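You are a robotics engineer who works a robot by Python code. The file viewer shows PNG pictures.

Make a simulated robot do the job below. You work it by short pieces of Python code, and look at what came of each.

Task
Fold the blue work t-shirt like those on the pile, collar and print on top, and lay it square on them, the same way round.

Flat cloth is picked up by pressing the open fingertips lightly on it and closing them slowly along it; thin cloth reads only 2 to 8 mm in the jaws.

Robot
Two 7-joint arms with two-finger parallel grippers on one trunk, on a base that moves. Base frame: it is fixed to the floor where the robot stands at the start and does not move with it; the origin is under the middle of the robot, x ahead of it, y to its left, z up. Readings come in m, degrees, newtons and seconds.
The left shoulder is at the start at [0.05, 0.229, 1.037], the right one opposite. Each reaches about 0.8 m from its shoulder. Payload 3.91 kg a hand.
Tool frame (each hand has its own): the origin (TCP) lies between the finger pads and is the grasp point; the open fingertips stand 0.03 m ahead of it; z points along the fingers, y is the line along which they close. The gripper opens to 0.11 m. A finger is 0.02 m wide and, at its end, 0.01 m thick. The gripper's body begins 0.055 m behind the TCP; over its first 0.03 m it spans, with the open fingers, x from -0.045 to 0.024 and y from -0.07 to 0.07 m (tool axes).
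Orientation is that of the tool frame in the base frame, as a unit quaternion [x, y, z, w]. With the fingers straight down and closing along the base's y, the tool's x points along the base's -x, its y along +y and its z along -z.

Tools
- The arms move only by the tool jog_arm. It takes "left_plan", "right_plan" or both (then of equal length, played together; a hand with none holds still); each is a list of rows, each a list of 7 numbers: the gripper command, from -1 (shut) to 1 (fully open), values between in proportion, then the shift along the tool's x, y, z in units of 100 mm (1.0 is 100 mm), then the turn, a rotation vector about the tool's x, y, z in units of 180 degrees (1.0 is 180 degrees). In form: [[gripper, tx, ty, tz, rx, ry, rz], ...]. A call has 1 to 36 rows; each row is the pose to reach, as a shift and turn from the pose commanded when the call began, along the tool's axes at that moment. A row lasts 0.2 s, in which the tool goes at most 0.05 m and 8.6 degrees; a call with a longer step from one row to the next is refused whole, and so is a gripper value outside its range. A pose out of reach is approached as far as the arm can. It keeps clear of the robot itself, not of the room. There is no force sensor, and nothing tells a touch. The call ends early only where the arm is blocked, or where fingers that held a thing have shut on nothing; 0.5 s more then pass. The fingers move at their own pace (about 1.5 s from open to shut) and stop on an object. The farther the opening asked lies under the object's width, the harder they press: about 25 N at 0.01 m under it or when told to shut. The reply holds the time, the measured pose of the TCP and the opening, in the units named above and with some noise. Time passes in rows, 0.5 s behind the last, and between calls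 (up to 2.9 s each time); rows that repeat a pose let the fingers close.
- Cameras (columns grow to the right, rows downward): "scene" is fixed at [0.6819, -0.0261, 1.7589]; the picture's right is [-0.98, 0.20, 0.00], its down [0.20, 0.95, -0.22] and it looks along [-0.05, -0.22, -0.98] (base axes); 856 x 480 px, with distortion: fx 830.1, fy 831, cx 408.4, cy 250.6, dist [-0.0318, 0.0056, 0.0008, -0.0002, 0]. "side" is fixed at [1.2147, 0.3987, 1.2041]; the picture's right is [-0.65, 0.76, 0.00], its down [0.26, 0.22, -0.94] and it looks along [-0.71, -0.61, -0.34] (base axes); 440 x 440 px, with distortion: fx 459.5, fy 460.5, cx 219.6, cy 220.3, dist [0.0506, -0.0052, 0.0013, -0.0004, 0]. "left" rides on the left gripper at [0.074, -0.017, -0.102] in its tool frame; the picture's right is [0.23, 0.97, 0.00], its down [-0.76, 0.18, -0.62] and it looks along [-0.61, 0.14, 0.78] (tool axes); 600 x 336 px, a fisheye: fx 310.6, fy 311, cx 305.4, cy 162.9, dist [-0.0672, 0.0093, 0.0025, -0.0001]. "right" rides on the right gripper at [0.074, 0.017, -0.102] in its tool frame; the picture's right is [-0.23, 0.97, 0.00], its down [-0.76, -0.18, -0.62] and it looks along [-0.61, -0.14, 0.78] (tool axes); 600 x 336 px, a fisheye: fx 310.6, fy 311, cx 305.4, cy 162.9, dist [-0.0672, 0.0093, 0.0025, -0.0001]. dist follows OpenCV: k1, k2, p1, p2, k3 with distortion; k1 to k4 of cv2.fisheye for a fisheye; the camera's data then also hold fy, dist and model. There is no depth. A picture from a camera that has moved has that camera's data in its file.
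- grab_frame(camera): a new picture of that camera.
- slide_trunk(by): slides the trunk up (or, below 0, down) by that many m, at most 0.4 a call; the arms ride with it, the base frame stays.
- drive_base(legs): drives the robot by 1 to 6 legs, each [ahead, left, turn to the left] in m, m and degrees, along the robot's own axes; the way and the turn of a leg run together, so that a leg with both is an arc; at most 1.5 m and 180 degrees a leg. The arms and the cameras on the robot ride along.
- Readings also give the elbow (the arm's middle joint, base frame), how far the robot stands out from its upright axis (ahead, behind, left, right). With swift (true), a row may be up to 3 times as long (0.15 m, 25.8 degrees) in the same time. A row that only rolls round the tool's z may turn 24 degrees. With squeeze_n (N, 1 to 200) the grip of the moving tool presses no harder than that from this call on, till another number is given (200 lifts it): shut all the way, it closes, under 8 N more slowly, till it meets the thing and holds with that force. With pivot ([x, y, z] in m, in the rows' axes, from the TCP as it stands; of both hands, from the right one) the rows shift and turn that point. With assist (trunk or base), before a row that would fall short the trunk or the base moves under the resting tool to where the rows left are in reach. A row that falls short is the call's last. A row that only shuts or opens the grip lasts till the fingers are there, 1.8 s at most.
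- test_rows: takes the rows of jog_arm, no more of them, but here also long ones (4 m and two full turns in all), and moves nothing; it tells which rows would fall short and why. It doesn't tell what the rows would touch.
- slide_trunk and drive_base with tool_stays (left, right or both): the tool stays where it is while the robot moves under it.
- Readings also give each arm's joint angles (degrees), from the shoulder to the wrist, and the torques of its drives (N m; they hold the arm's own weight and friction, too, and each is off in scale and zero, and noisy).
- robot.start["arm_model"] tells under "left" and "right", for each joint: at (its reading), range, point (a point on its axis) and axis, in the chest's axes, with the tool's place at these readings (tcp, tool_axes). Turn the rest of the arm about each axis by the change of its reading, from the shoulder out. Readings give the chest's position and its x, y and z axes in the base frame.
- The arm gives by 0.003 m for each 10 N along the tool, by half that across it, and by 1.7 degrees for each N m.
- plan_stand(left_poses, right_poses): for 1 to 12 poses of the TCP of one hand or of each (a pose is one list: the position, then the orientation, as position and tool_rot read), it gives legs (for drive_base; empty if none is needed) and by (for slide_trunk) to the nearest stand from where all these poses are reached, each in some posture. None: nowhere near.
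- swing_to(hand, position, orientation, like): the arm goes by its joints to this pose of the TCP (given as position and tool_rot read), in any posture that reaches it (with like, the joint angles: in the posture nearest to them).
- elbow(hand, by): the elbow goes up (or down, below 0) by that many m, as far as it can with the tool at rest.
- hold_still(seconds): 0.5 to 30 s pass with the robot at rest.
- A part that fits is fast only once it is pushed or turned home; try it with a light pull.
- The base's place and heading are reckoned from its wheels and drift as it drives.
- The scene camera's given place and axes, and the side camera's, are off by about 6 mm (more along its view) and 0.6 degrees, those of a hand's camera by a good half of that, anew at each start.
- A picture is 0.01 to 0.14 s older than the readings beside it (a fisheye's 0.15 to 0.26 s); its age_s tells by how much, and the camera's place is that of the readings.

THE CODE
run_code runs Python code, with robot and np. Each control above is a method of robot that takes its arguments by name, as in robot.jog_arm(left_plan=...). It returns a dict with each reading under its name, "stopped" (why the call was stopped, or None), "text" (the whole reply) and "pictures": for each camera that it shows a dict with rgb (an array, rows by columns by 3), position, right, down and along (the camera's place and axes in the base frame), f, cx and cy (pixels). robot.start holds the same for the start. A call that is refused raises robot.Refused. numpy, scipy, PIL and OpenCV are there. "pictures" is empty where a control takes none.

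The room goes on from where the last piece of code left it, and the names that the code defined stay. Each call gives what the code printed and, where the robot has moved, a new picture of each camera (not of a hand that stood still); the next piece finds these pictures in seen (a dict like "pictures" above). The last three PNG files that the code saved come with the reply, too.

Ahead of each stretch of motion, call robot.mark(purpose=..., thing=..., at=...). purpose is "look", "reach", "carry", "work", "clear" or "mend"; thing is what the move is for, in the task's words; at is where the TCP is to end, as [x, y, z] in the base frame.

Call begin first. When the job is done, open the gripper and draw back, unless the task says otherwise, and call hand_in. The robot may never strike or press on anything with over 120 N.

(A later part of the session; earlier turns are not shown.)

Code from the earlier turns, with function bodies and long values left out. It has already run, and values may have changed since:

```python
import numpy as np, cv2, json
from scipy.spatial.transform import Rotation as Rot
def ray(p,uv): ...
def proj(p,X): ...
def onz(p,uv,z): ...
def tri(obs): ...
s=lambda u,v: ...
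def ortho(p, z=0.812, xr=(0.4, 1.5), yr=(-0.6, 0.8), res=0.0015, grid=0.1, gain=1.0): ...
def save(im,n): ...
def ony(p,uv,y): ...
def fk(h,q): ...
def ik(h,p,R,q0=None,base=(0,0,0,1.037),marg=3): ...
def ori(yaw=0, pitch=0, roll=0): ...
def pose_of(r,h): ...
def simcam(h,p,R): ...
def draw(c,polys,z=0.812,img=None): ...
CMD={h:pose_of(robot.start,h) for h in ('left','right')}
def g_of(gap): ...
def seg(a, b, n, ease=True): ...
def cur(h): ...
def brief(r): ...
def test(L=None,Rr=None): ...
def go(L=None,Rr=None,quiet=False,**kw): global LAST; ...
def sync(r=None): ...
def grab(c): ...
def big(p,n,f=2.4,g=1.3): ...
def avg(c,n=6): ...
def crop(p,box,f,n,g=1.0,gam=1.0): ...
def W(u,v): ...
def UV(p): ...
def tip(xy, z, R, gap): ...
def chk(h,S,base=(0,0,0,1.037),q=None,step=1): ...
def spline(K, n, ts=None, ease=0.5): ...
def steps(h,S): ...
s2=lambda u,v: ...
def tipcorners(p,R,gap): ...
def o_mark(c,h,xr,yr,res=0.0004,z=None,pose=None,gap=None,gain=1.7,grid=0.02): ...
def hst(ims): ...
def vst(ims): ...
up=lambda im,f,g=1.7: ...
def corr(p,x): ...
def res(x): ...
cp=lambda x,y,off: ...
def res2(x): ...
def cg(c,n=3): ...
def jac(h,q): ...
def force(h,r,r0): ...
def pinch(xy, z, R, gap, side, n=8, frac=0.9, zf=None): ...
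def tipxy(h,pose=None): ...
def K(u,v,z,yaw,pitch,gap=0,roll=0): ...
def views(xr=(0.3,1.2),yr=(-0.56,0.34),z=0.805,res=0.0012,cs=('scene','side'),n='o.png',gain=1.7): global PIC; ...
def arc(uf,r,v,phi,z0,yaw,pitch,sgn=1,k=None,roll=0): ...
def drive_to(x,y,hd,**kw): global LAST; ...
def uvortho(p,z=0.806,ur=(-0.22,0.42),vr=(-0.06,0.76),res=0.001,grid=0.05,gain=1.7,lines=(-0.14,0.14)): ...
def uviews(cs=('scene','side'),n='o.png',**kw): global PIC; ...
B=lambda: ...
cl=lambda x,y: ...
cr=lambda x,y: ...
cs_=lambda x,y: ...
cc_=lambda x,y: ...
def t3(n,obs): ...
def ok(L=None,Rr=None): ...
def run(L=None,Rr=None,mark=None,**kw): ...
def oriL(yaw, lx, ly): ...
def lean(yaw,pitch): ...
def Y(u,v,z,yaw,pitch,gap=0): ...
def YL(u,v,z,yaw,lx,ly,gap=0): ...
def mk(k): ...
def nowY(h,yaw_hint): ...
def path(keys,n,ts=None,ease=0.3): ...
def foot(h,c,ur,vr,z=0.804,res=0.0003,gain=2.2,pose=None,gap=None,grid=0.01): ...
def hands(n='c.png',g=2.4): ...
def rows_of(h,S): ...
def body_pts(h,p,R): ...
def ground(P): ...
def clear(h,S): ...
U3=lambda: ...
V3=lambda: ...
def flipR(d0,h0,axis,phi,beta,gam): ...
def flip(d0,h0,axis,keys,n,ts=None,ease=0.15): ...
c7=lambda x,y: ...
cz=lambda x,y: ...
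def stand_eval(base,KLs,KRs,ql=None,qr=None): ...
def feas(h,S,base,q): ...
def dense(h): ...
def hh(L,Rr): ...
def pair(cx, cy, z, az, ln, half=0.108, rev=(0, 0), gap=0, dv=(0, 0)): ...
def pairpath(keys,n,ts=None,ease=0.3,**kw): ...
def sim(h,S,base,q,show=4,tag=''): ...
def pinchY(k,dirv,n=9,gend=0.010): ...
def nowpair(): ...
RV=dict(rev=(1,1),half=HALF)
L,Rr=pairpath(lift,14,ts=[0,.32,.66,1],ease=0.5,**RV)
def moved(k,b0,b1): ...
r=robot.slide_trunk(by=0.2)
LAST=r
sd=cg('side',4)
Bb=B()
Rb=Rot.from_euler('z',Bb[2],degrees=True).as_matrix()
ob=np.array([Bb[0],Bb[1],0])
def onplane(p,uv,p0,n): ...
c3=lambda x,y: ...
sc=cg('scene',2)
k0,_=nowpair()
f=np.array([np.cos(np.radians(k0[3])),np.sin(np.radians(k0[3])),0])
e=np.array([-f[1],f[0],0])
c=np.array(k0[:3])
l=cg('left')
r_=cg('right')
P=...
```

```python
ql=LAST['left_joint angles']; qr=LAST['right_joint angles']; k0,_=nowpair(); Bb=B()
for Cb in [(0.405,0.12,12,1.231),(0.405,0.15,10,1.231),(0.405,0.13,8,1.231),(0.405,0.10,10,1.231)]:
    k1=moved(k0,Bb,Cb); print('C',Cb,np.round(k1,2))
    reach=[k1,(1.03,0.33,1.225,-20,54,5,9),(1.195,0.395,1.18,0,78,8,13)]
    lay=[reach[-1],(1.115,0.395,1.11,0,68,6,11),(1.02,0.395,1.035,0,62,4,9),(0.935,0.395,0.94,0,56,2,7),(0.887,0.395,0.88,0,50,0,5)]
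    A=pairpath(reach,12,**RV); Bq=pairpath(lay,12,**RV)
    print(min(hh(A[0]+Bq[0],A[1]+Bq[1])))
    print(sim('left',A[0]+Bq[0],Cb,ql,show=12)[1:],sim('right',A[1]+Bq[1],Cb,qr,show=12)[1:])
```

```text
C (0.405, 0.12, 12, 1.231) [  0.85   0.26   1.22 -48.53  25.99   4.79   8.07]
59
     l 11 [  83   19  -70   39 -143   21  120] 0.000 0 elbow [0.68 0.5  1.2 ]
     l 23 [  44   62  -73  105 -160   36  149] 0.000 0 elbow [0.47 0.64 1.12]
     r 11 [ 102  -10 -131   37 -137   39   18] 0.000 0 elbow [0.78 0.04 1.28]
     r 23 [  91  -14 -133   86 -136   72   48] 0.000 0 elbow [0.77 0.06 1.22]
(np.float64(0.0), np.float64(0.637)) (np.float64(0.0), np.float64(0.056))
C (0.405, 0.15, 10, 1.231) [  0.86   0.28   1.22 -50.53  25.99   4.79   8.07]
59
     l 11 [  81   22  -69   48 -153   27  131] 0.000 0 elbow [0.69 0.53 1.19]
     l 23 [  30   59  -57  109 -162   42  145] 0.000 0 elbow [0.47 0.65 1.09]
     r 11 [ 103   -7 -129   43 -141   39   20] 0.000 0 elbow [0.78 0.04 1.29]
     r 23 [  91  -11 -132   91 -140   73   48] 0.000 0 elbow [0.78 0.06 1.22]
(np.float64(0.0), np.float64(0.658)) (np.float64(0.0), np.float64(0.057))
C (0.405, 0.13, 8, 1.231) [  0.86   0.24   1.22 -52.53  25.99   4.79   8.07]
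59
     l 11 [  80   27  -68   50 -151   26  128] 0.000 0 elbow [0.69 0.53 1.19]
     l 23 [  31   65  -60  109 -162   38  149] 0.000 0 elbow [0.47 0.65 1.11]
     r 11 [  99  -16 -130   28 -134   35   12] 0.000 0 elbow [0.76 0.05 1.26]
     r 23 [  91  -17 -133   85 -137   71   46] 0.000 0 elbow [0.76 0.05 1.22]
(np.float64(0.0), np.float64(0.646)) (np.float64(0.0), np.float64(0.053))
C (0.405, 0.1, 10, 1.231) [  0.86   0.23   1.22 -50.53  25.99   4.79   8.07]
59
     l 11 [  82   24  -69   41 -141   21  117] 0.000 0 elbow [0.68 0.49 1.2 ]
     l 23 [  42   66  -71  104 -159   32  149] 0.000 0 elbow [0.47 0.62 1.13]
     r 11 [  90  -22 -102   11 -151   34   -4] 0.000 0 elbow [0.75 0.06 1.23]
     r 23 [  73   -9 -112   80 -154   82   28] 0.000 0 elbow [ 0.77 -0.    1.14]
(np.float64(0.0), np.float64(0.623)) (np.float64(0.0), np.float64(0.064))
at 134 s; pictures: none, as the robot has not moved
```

```python
Cb=(0.403,0.115,13,1.231); k1=moved(k0,Bb,Cb)
robot.mark(purpose='carry',thing='blue work t-shirt (folded), to the pile',at=[float(k1[0]),float(k1[1]),float(k1[2])])
r=drive_to(*Cb[:3]); sync()
print(np.round(nowpair()[0],3))
```

```text
[0.09889674809417695, 0.019320504624110217, 32.5]
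left [0.9231 0.3139 1.2518] err mm [ 60.3 290.    1.1] deg 29.0 gap 0.0072 q [101.5, 31.8, -71.9, 80.7, -84.2, 88.7, 81.0] tq [14.18, -0.39, 6.0, -1.33, -0.1, -0.57, 0.01] elb [0.6451, 0.536, 1.2918]
right [0.7534 0.1766 1.2511] err mm [104.6 190.4   1.1] deg 29.0 gap 0.007 q [134.6, 4.7, -97.5, 98.5, -66.5, 100.0, 57.9] tq [9.74, 3.39, 4.55, -3.92, -0.3, 0.57, 0.04] elb [0.704, -0.074, 1.4479]
stopped stopped in leg 1: the robot was blocked (the scanner: something stands in the base's way); the commanded pose is now the measured one t 140.2 base [0.3937, 0.1096, 9.9] chest [0.396, 0.1118, 1.2312] out [0.6, 0.3, 0.44, 0.3]
time: 140.2
left_position: [0.9231, 0.3139, 1.2518]
left_tool_rot: [0.918, 0.324, 0.114, 0.198]
left_finger_gap: 0.0072
left_joint angles: [101.5, 31.8, -71.9, 80.7, -84.2, 88.7, 81.0]
left_joint torques: [14.18, -0.39, 6.0, -1.33, -0.1, -0.57, 0.01]
left_elbow: [0.6451, 0.536, 1.2918]
right_position: [0.7534, 0.1766, 1.2511]
right_tool_rot: [0.917, 0.324, 0.14, 0.188]
right_finger_gap: 0.007
right_joint angles: [134.6, 4.7, -97.5, 98.5, -66.5, 100.0, 57.9]
right_joint torques: [9.74, 3.39, 4.55, -3.92, -0.3, 0.57, 0.04]
right_elbow: [0.704, -0.074, 1.4479]
trunk travel left (down, up): [-0.451, 0.052]
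robot x, y, heading: [0.3937, 0.1096, 9.9]
stands out: [0.6, 0.3, 0.44, 0.3]
chest position: [0.396, 0.1118, 1.2312]
chest axes: [[0.9858, 0.1679, -0.0001], [-0.1679, 0.9858, 0.0], [0.0001, 0.0, 1.0]]
stopped in leg 1: the robot was blocked (the scanner: something stands in the base's way); the commanded pose is now the measured one
[  0.849   0.237   1.225 -51.043  25.937   4.775   8.004]
at 140 s; pictures: scene, right, left, side
```

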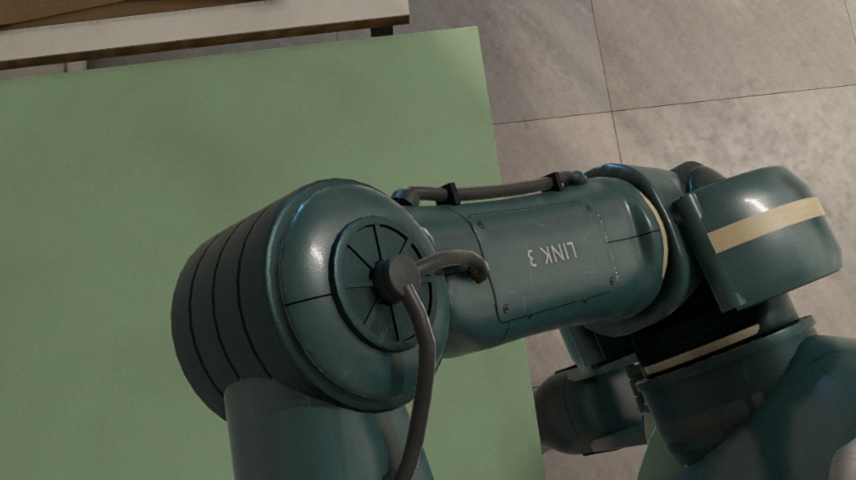

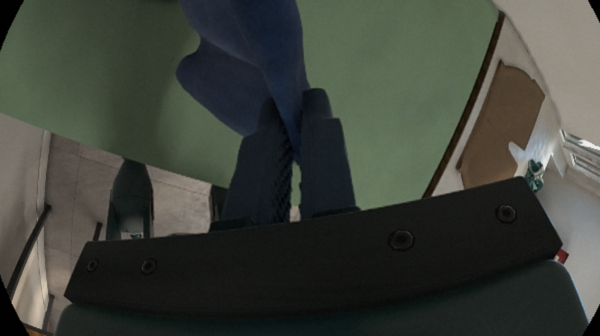

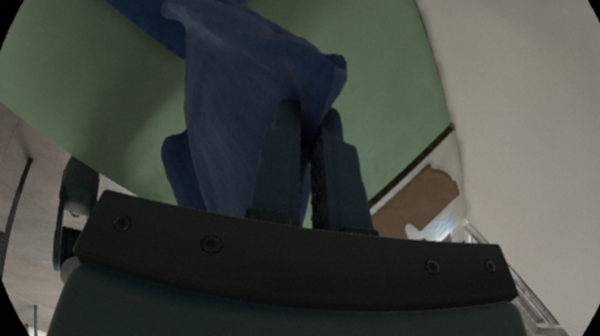

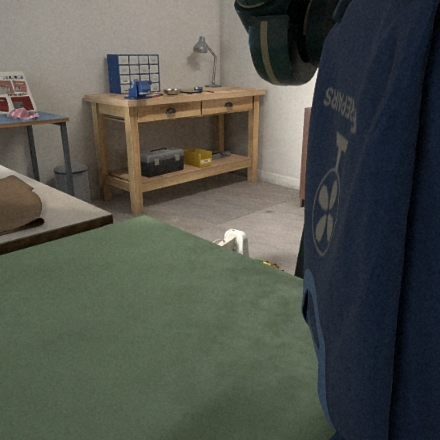

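```python
k0,HALF=nowpair(); RV=dict(rev=(1,1),half=HALF); print(HALF)
ql=LAST['left_joint angles']; qr=LAST['right_joint angles']
for X,dvr in ((1.185,16),(1.195,18),(1.205,20)):
    reach=[k0,(1.03,0.335,1.225,-20,54,7,11),(X,0.395,1.19,0,80,10,dvr)]
    lay=[reach[-1],(1.115,0.395,1.11,0,70,10,14),(1.02,0.395,1.035,0,62,10,12),(0.935,0.395,0.94,0,54,10,10),(0.887,0.395,0.88,0,46,10,9)]
    A=pairpath(reach,20,**RV); Bq=pairpath(lay,12,**RV)
    print(X,min(hh(A[0]+Bq[0],A[1]+Bq[1])))
    print(sim('left',A[0]+Bq[0],B(),ql,show=20)[1:],sim('right',A[1]+Bq[1],B(),qr,show=20)[1:])
    ok(A[0]+Bq[0],A[1]+Bq[1])
```

```text
0.10833188751607829
1.185 49
     l 19 [  81   24  -67   45 -153   23  126] 0.000 0 elbow [0.67 0.5  1.19]
     l 31 [  26   54  -46  106 -162   54  133] 0.000 0 elbow [0.46 0.6  1.06]
     r 19 [ 100  -15 -131   30 -139   35   19] 0.000 0 elbow [0.76 0.04 1.27]
     r 31 [  92  -13 -132   84 -136   65   45] 0.000 0 elbow [0.76 0.03 1.23]
(np.float64(0.0), np.float64(0.618)) (np.float64(0.0), np.float64(0.038))
left steps 0.05 4.5 32
right steps 0.05 4.4 32
every row is in reach
1.195 49
     l 19 [  83   21  -68   39 -149   20  123] 0.000 0 elbow [0.68 0.49 1.2 ]
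     l 31 [  26   54  -46  106 -162   54  133] 0.000 0 elbow [0.46 0.6  1.06]
     r 19 [  97  -16 -130   24 -138   31   17] 0.000 0 elbow [0.76 0.04 1.26]
     r 31 [  92  -13 -132   84 -136   65   45] 0.000 0 elbow [0.76 0.03 1.23]
(np.float64(0.0), np.float64(0.618)) (np.float64(0.0), np.float64(0.044))
left steps 0.05 4.5 32
right steps 0.05 4.5 32
every row is in reach
1.205 49
     l 19 [  84   17  -70   31 -143   17  118] 0.000 0 elbow [0.69 0.47 1.21]
     l 31 [  26   54  -46  106 -162   54  133] 0.000 0 elbow [0.46 0.6  1.06]
     r 19 [  91  -21 -126    8 -132   23    5] 0.000 0 elbow [0.74 0.07 1.23]
     r 31 [  90  -12 -130   84 -138   66   43] 0.000 0 elbow [0.77 0.03 1.22]
(np.float64(0.0), np.float64(0.618)) (np.float64(0.0), np.float64(0.067))
left steps 0.05 4.5 32
right steps 0.05 4.5 32
every row is in reach
at 140 s; pictures: scene, side
```

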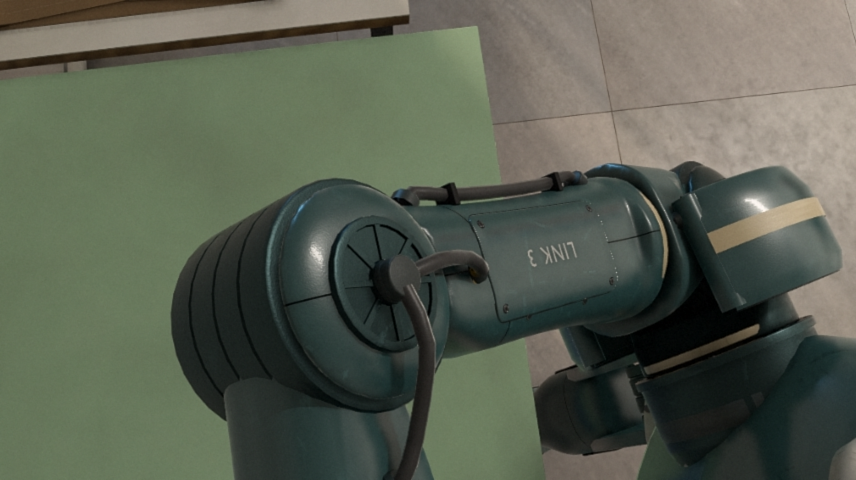

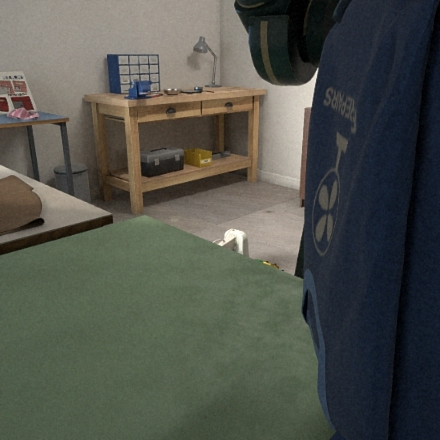

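```python
mid=(1.06,0.385,1.222,-4,50,9,11)
L,Rr=pairpath([k0,(0.95,0.32,1.226,-29,37,7,9),mid],16,ease=0.7,**RV)
print(min(hh(L,Rr)),sim('left',L,B(),ql,show=0)[1:])
r=run(L,Rr,('carry','blue work t-shirt (folded), to the pile'))
if r:
    l=cg('left',4); r_=cg('right',4)
    save(vst([up(l['rgb'][0:260],2.2,2.4),up(r_['rgb'][0:260],2.2,2.4)]),'c.png')
    save(hst([ortho(c,z=0.848,xr=(0.7,1.4),yr=(0.1,0.72),res=0.001,gain=2.4,grid=0.05) for c in (l,r_)]),'o.png')
```

```text
56 (np.float64(0.0), np.float64(0.567))
left steps 0.02 4.6 16
right steps 0.026 4.6 16
every row is in reach
left [1.0439 0.4904 1.2404] err mm [-0.5 -0.2 -0.6] deg 0.4 gap 0.0071 q [96.3, 38.4, -75.8, 69.7, -115.5, 63.4, 109.7] tq [15.26, -0.76, 6.06, -0.68, -0.45, -0.78, -0.05] elb [0.6259, 0.5628, 1.2639]
right [1.0296 0.2732 1.2407] err mm [ 0.3 -0.3 -0.1] deg 0.4 gap 0.007 q [116.5, -4.2, -109.3, 58.8, -104.5, 64.6, -6.0] tq [14.78, 2.58, 4.26, -3.97, -0.81, -0.07, 0.05] elb [0.751, -0.0181, 1.363]
stopped None t 143.8 base [0.3937, 0.1096, 9.9] chest [0.3959, 0.1119, 1.2312] out [0.74, 0.3, 0.47, 0.3]
at 145 s; pictures: scene, right, left, side, c.png, o.png
```

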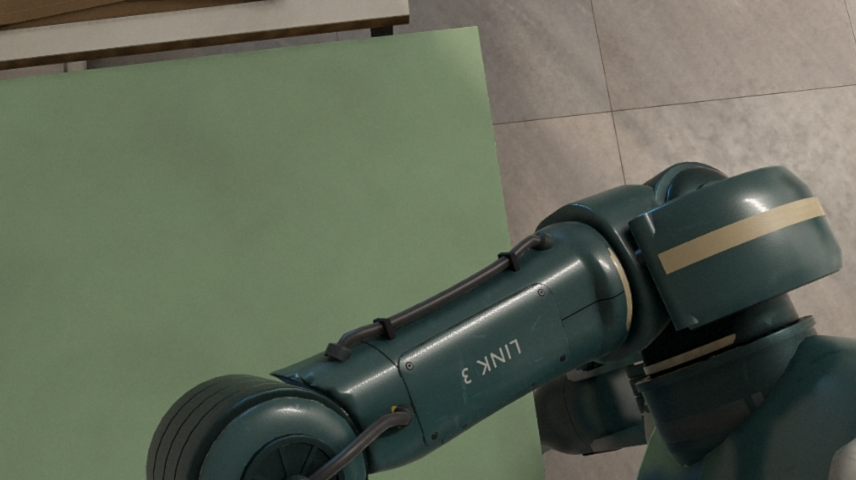

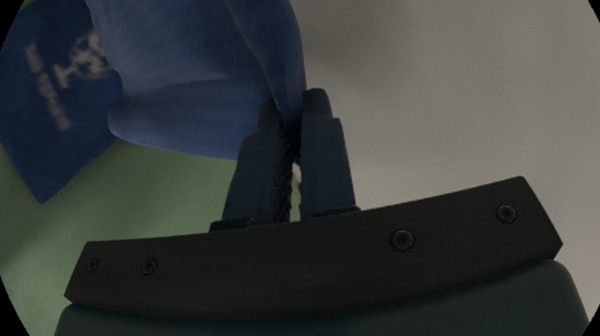

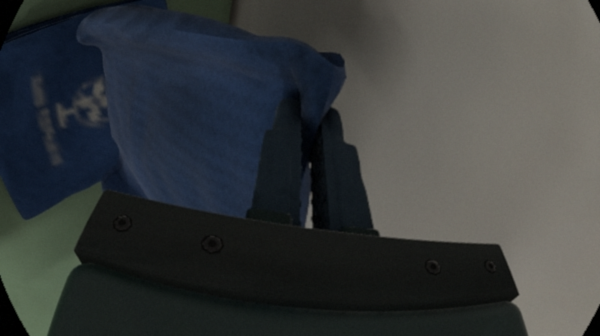

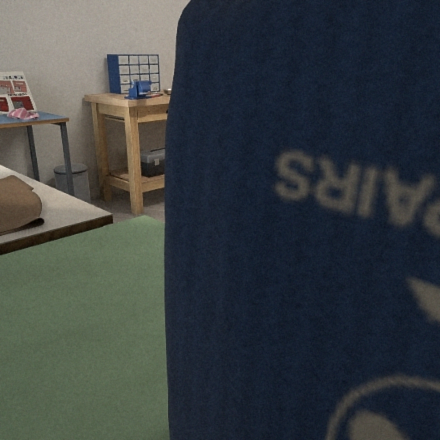

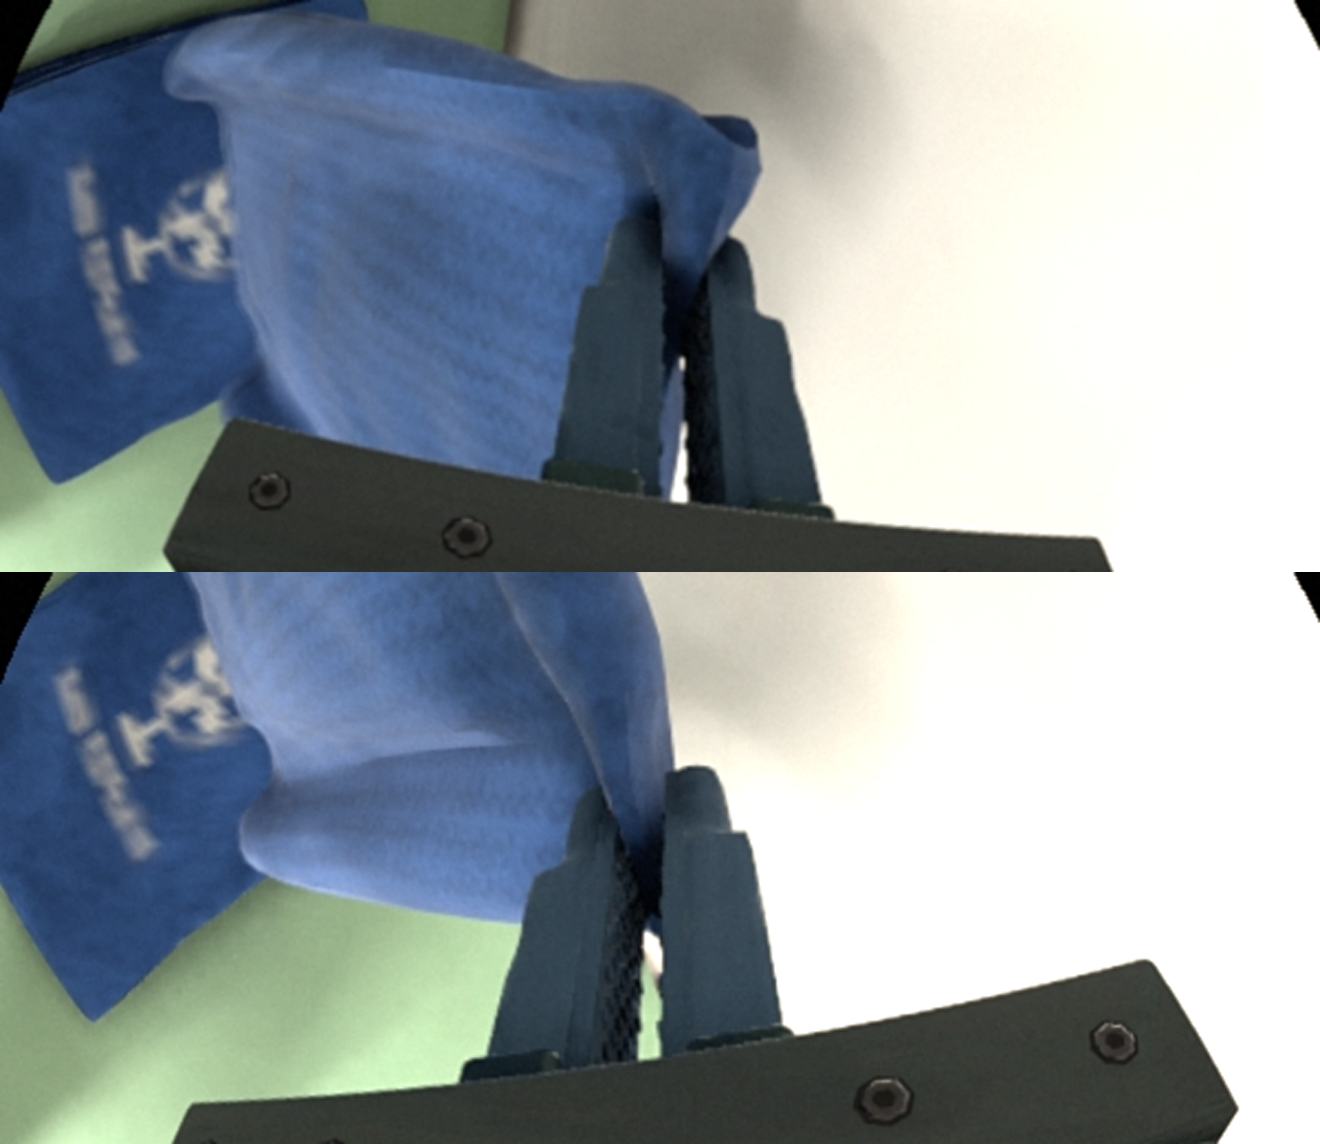

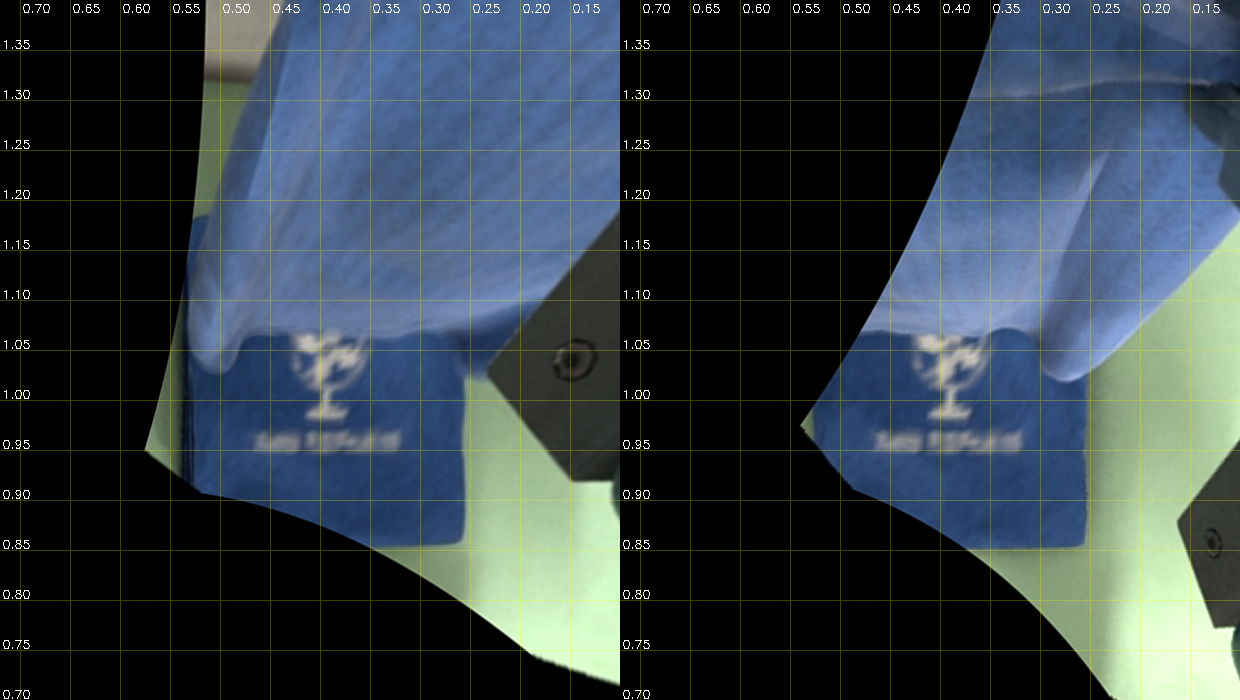

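```python
far=(1.197,0.394,1.178,0.2,80,10,18)
L,Rr=pairpath([mid,(1.14,0.392,1.207,-1,66,10,14.5),far],12,ease=0.9,**RV)
print(min(hh(L,Rr)),sim('left',L,B(),LAST['left_joint angles'],show=12)[1:],sim('right',Rr,B(),LAST['right_joint angles'],show=12)[1:])
r=run(L,Rr,('carry','blue work t-shirt (folded), onto the pile'))
def look2(xr=(0.75,1.35),z=0.85,g=2.6):
    global l,r_
    l=cg('left',4); r_=cg('right',4)
    save(vst([up(l['rgb'][0:260],2.2,g),up(r_['rgb'][0:260],2.2,g)]),'c.png')
    save(hst([ortho(c,z=z,xr=xr,yr=(0.15,0.65),res=0.0008,gain=g,grid=0.05) for c in (l,r_)]),'o.png')
if r: look2()
```

```text
l 11 [  83   21  -73   38 -151   19  129] 0.000 0 elbow [0.68 0.49 1.2 ]
     r 11 [  94  -16 -125   22 -143   30   16] 0.000 0 elbow [0.76 0.04 1.24]
56 (np.float64(0.0), np.float64(0.561)) (np.float64(0.0), np.float64(0.045))
left steps 0.017 3.8 12
right steps 0.019 3.9 12
every row is in reach
left [1.1671 0.4983 1.1825] err mm [-0.2 -0.3 -0.4] deg 0.2 gap 0.007 q [82.3, 21.2, -72.3, 39.0, -153.4, 19.0, 130.8] tq [18.52, -0.1, 3.8, 1.14, -0.26, -0.88, -0.09] elb [0.681, 0.4879, 1.2]
right [1.1686 0.2789 1.1827] err mm [ 0.2 -0.1  0.5] deg 0.1 gap 0.0068 q [93.5, -16.8, -124.6, 19.8, -143.3, 29.6, 15.2] tq [17.8, 0.84, 1.68, -4.34, -0.49, 0.32, 0.15] elb [0.7539, 0.047, 1.2399]
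stopped None t 148.7 base [0.3937, 0.1096, 9.9] chest [0.3961, 0.1118, 1.2333] out [0.86, 0.3, 0.38, 0.3]
at 149 s; pictures: scene, right, left, side, c.png, o.png
```

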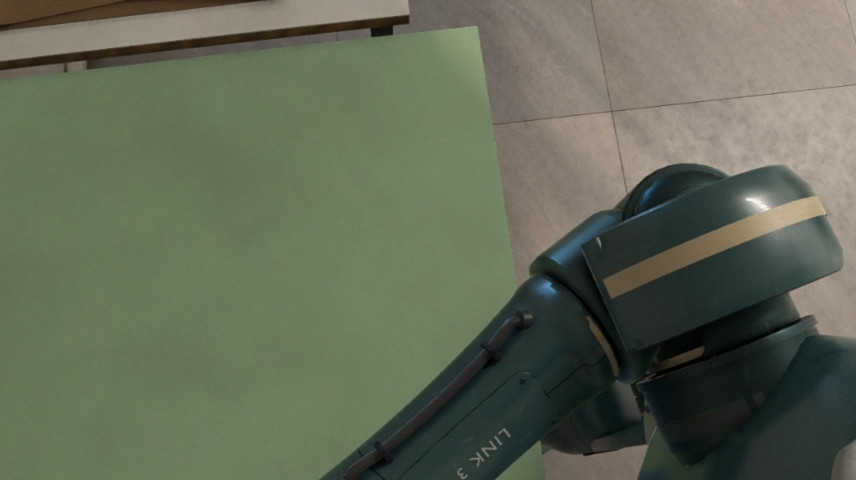

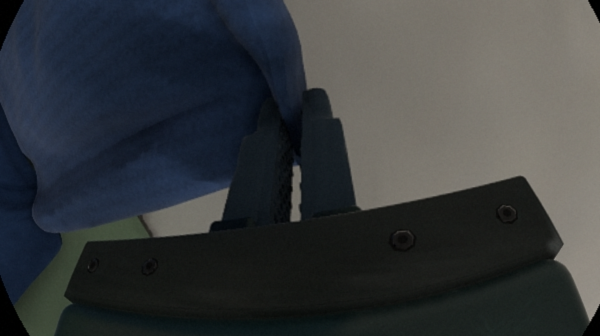

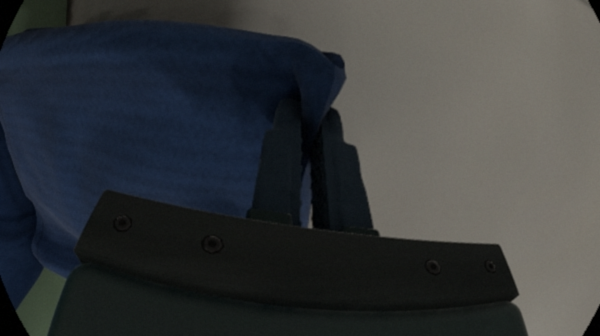

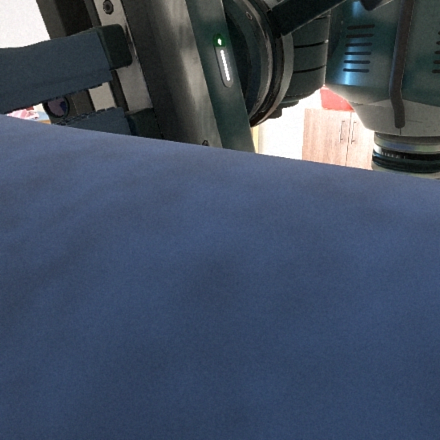

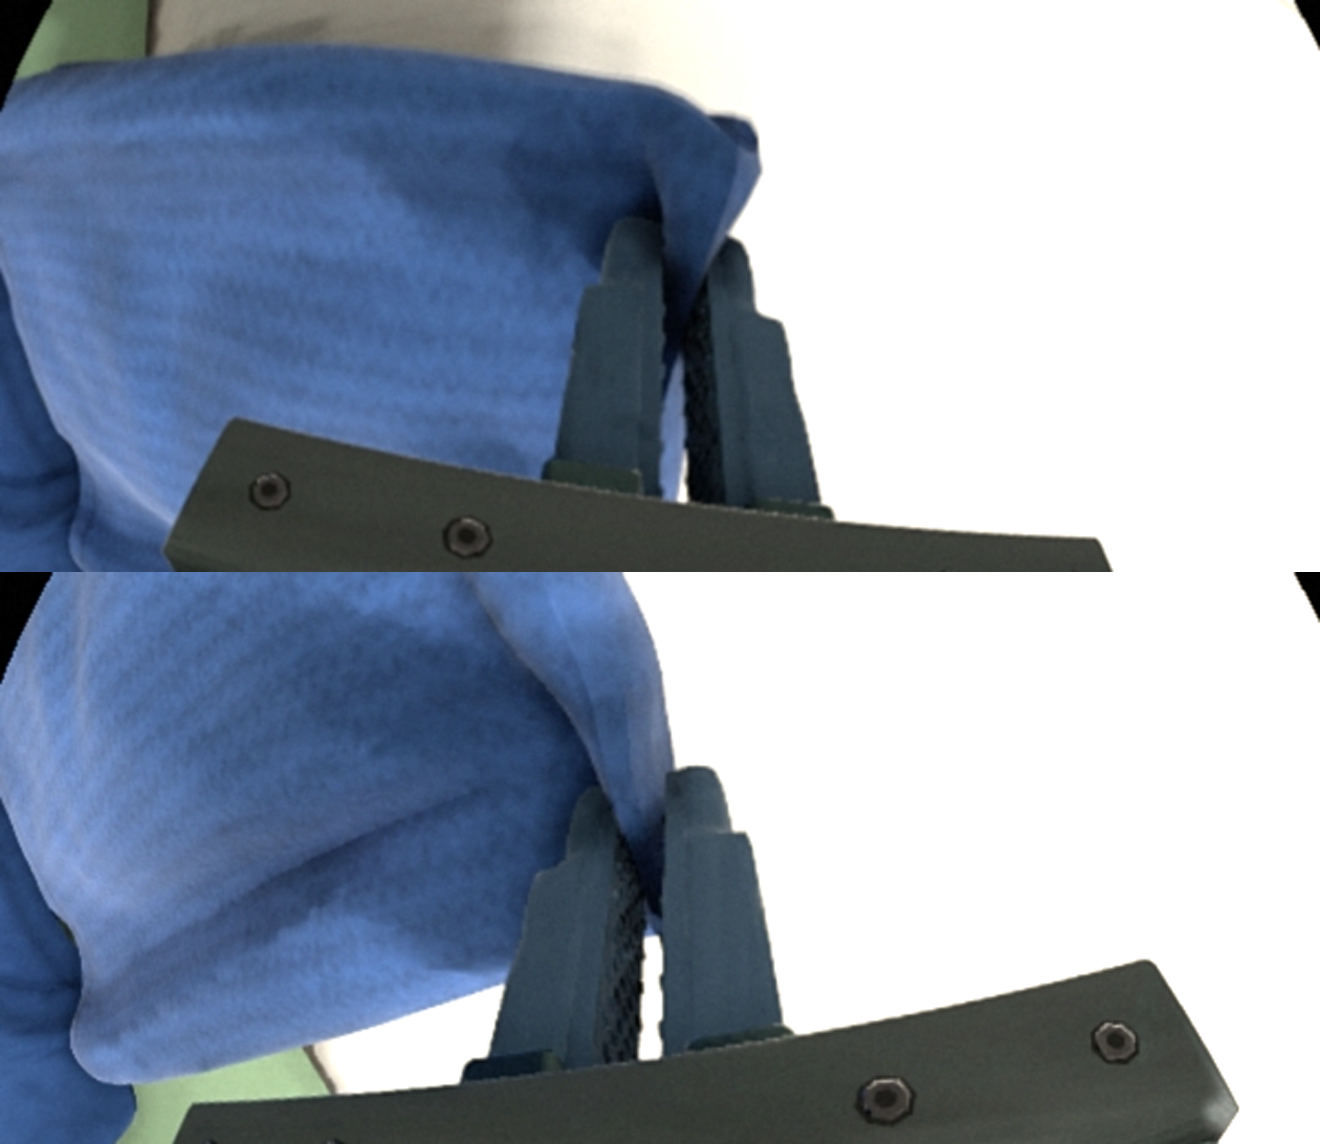

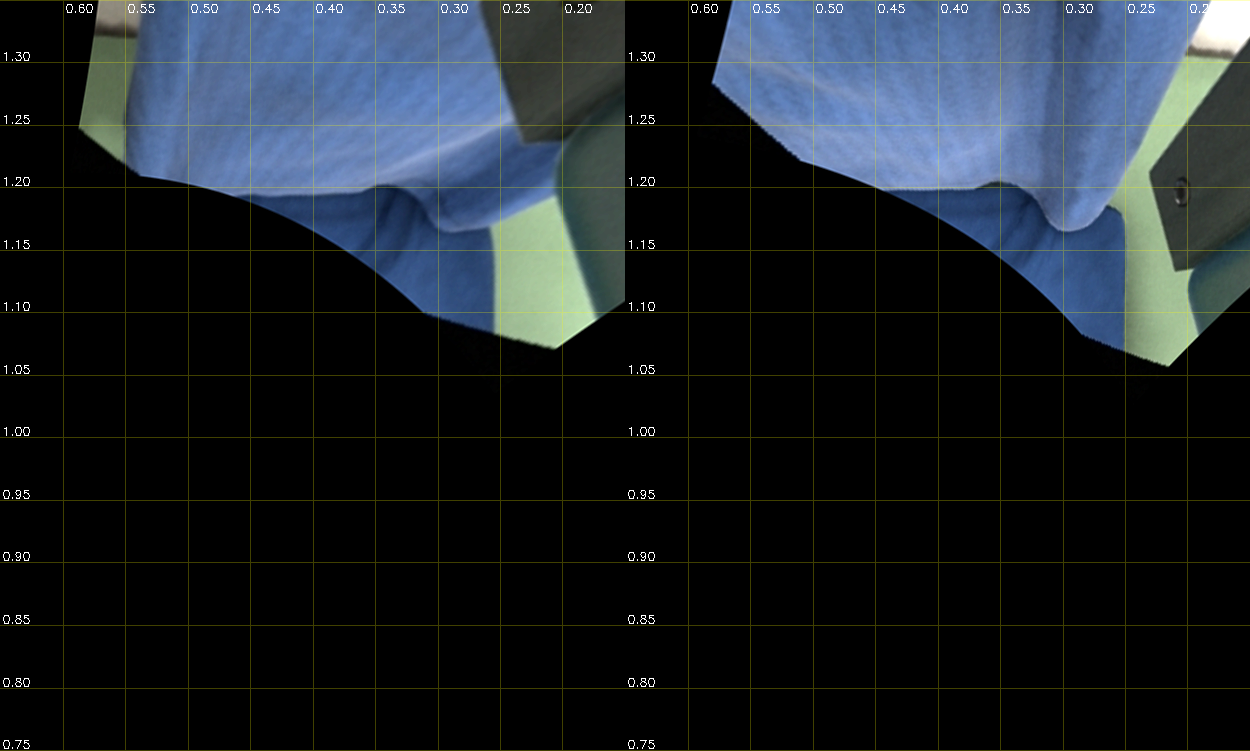

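```python
print(nowpair() if True else None)
print(far,RV)
look2()
```

```text
([np.float64(1.197), np.float64(0.394), np.float64(1.178), np.float64(0.19999999999997442), 80.00000000000001, 10.000000000000039, 18.000000000000036], np.float64(0.10833188751607828))
(1.197, 0.394, 1.178, 0.2, 80, 10, 18) {'rev': (1, 1), 'half': np.float64(0.10833188751607829)}
at 149 s; pictures: c.png, o.png
```

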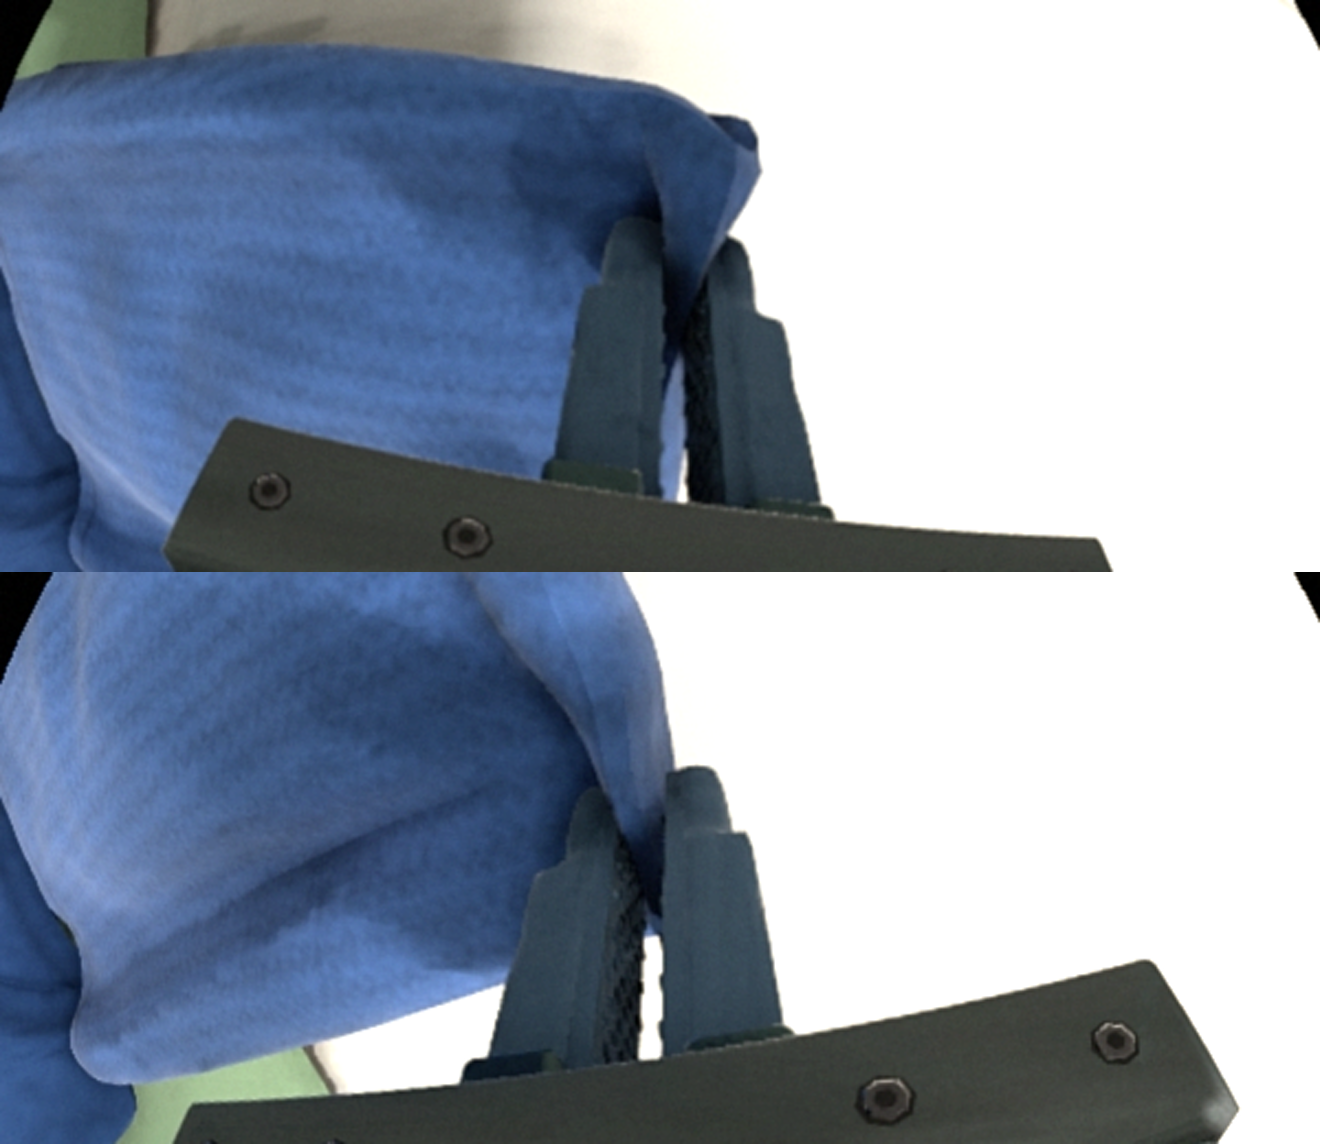

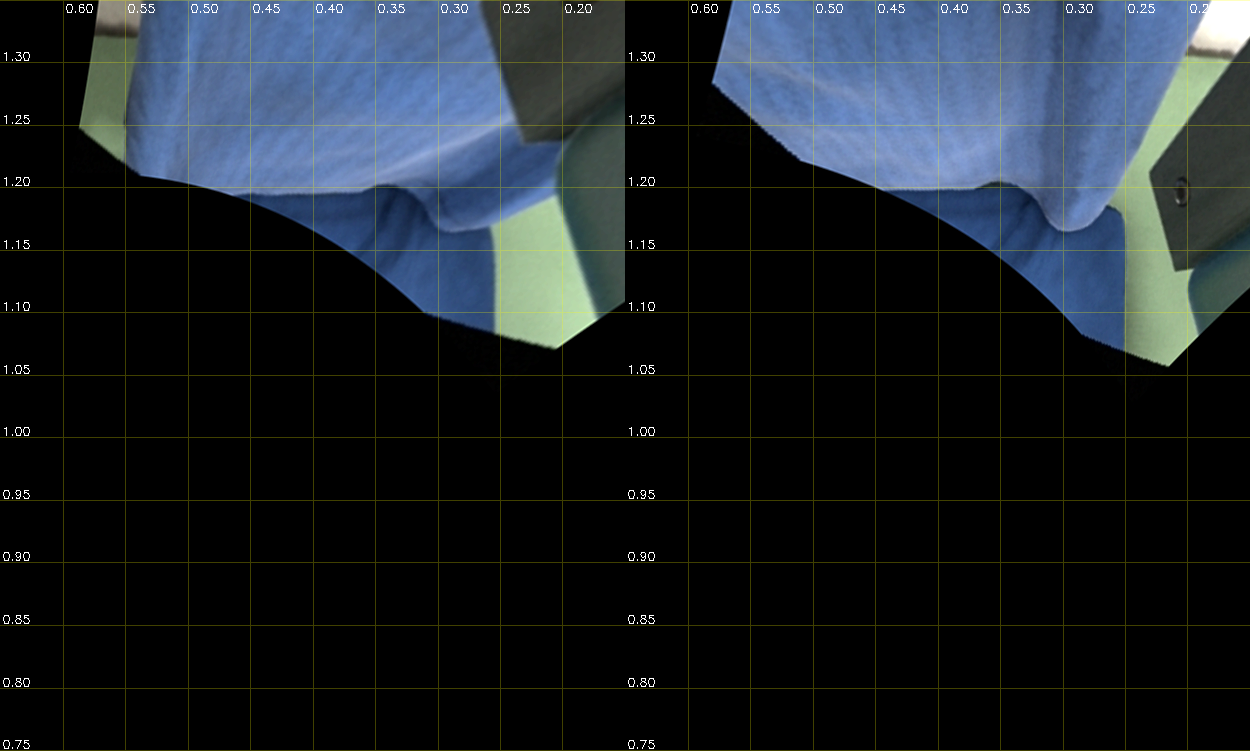

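```python
keys=[far,(1.188,.394,1.155,0.1,79,10,17.5),(1.165,.394,1.139,0,76,10,16.5),(1.115,.395,1.107,0,70,10,14),(1.025,.395,1.035,0,62,10,12)]
A=np.array(keys); d=np.r_[0,np.cumsum(np.linalg.norm(np.diff(A[:,:3],axis=0),axis=1)+0.008)]
L,Rr=pairpath(keys,16,ts=d,ease=0.5,**RV)
print(hh(L,Rr))
sim('left',L,B(),LAST['left_joint angles'])
r=run(L,Rr,('carry','blue work t-shirt'))
look2()
```

```text
[64, 64, 63, 63, 62, 61, 59, 58, 57, 57, 56, 55, 55, 55, 55, 55]
     l 3 [  78   25  -71   48 -157   23  134] 0.000 0 elbow [0.67 0.51 1.18]
     l 7 [  74   37  -72   69 -155   35  136] 0.000 0 elbow [0.62 0.56 1.17]
     l 11 [  70   45  -73   84 -155   42  140] 0.000 0 elbow [0.59 0.59 1.16]
     l 15 [  66   50  -73   91 -157   45  143] 0.000 0 elbow [0.56 0.6  1.15]
left steps 0.018 1.9 16
right steps 0.018 2.1 16
every row is in reach
left [0.9982 0.4984 1.0484] err mm [-0.5 -0.7 -0.3] deg 0.3 gap 0.007 q [65.8, 50.7, -73.0, 91.9, -156.8, 44.8, 142.9] tq [13.42, 2.48, 6.53, 0.92, -0.49, -0.38, -0.09] elb [0.5609, 0.603, 1.1491]
right [0.999  0.2809 1.0488] err mm [ 0.3 -0.7  0.3] deg 0.1 gap 0.0068 q [102.6, -6.6, -126.4, 75.7, -140.4, 59.7, 33.9] tq [14.22, 1.1, 4.47, -3.18, -0.58, 0.49, 0.08] elb [0.7721, -0.004, 1.286]
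stopped None t 152.7 base [0.3937, 0.1096, 9.9] chest [0.3958, 0.1118, 1.2306] out [0.69, 0.3, 0.52, 0.3]
at 153 s; pictures: scene, right, left, side, c.png, o.png
```

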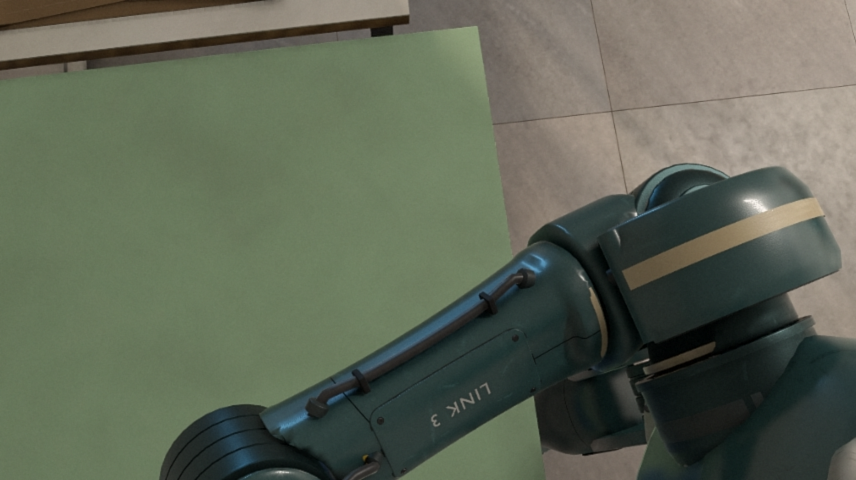

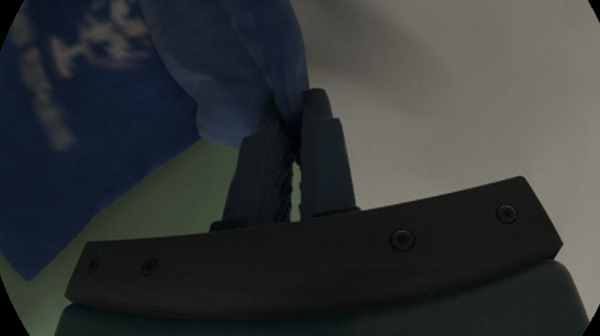

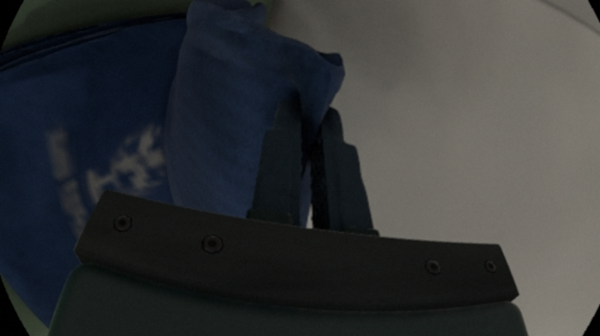

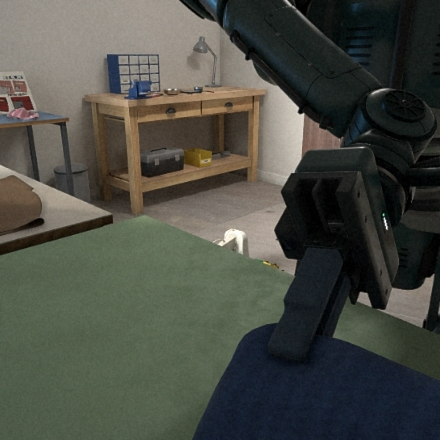

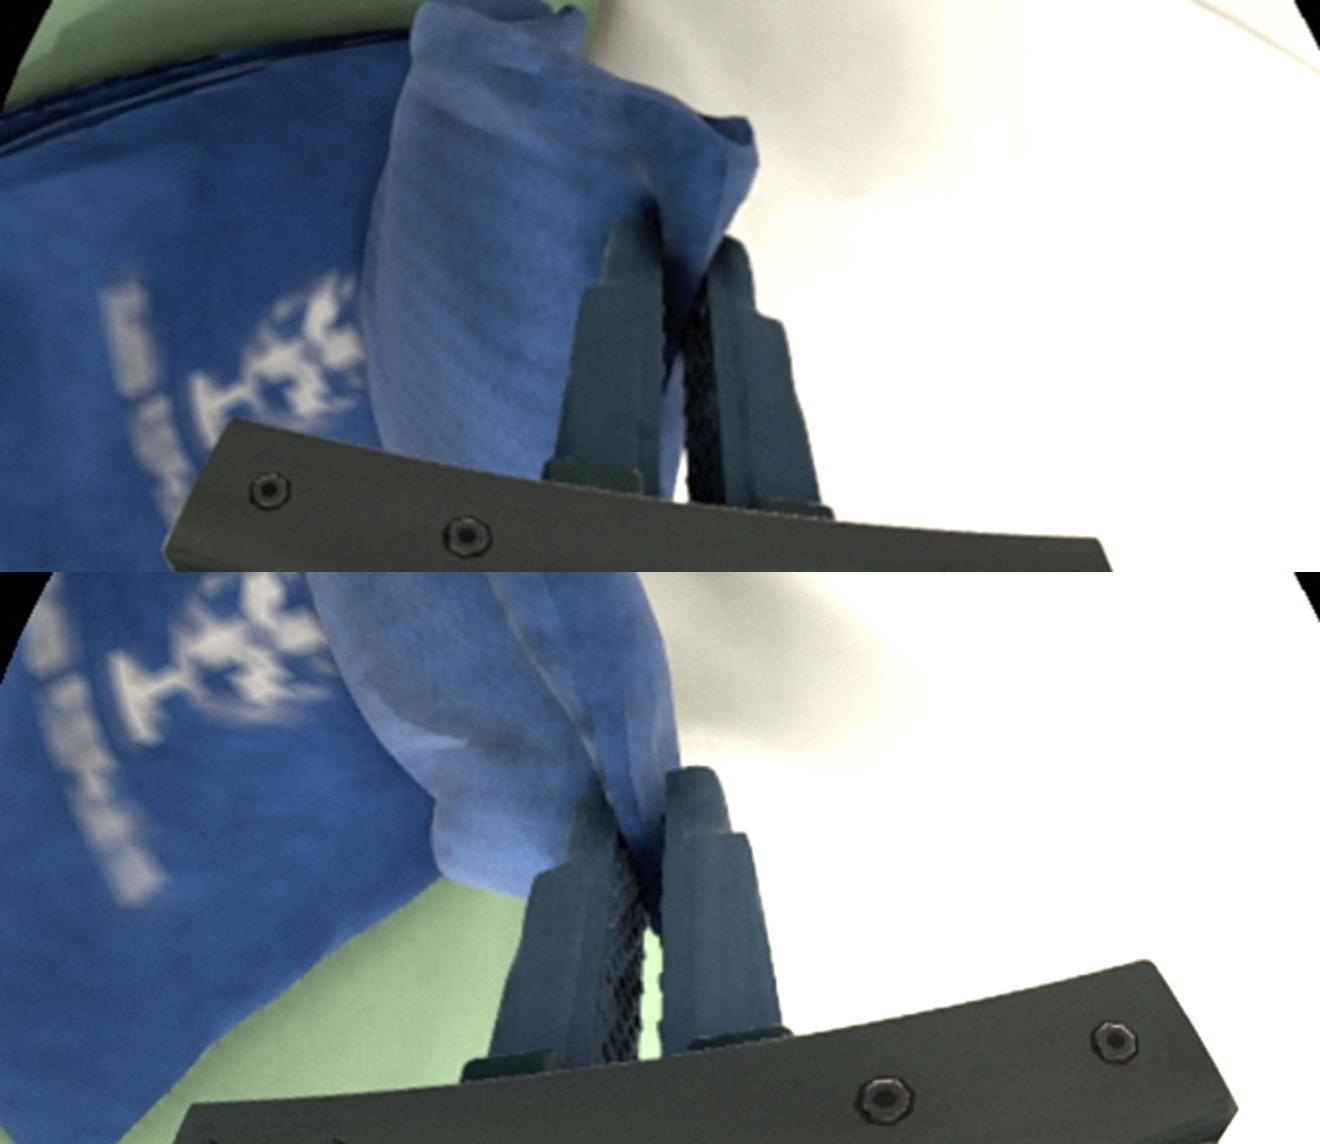

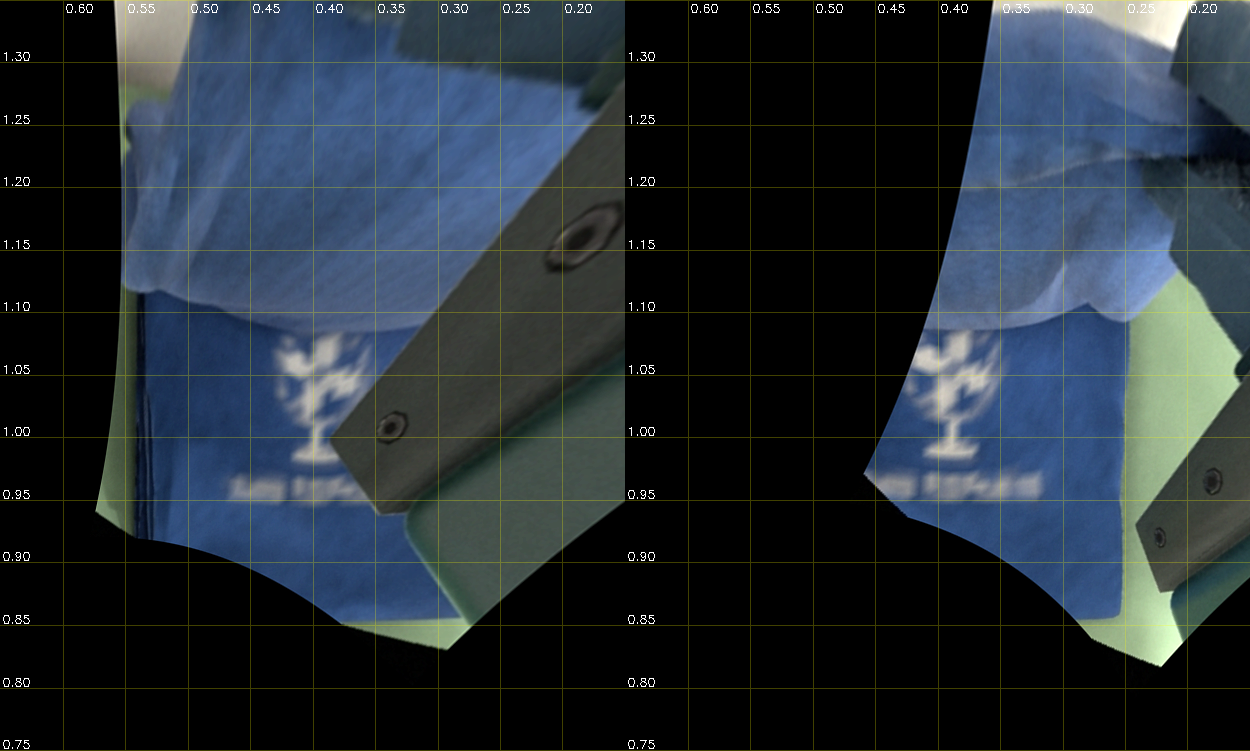

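```python
k0=keys[-1]
keys=[k0,(0.945,.395,0.948,0,55,10,10.5),(0.903,.395,0.895,0,48,10,9)]
A=np.array(keys); d=np.r_[0,np.cumsum(np.linalg.norm(np.diff(A[:,:3],axis=0),axis=1)+0.008)]
L,Rr=pairpath(keys,13,ts=d,ease=0.5,**RV)
print(hh(L,Rr))
sim('left',L,B(),LAST['left_joint angles'])
print(clear('left',L),clear('right',Rr))
```

```text
[54, 54, 54, 54, 53, 53, 52, 52, 51, 51, 50, 50, 49]
     l 3 [  61   54  -74   97 -160   46  147] 0.000 0 elbow [0.54 0.61 1.14]
     l 7 [  49   57  -67  103 -163   48  146] 0.000 0 elbow [0.51 0.62 1.12]
     l 11 [  42   58  -65  105 -162   50  144] 0.000 0 elbow [0.49 0.62 1.1 ]
     l 12 [  42   58  -65  105 -162   50  144] 0.000 0 elbow [0.49 0.62 1.1 ]
[150, 142, 134, 124, 113, 101, 90, 117, 116, 107, 99, 93, 89] [160, 153, 144, 134, 123, 112, 100, 126, 116, 107, 100, 94, 89]
at 153 s; pictures: none, as the robot has not moved
```

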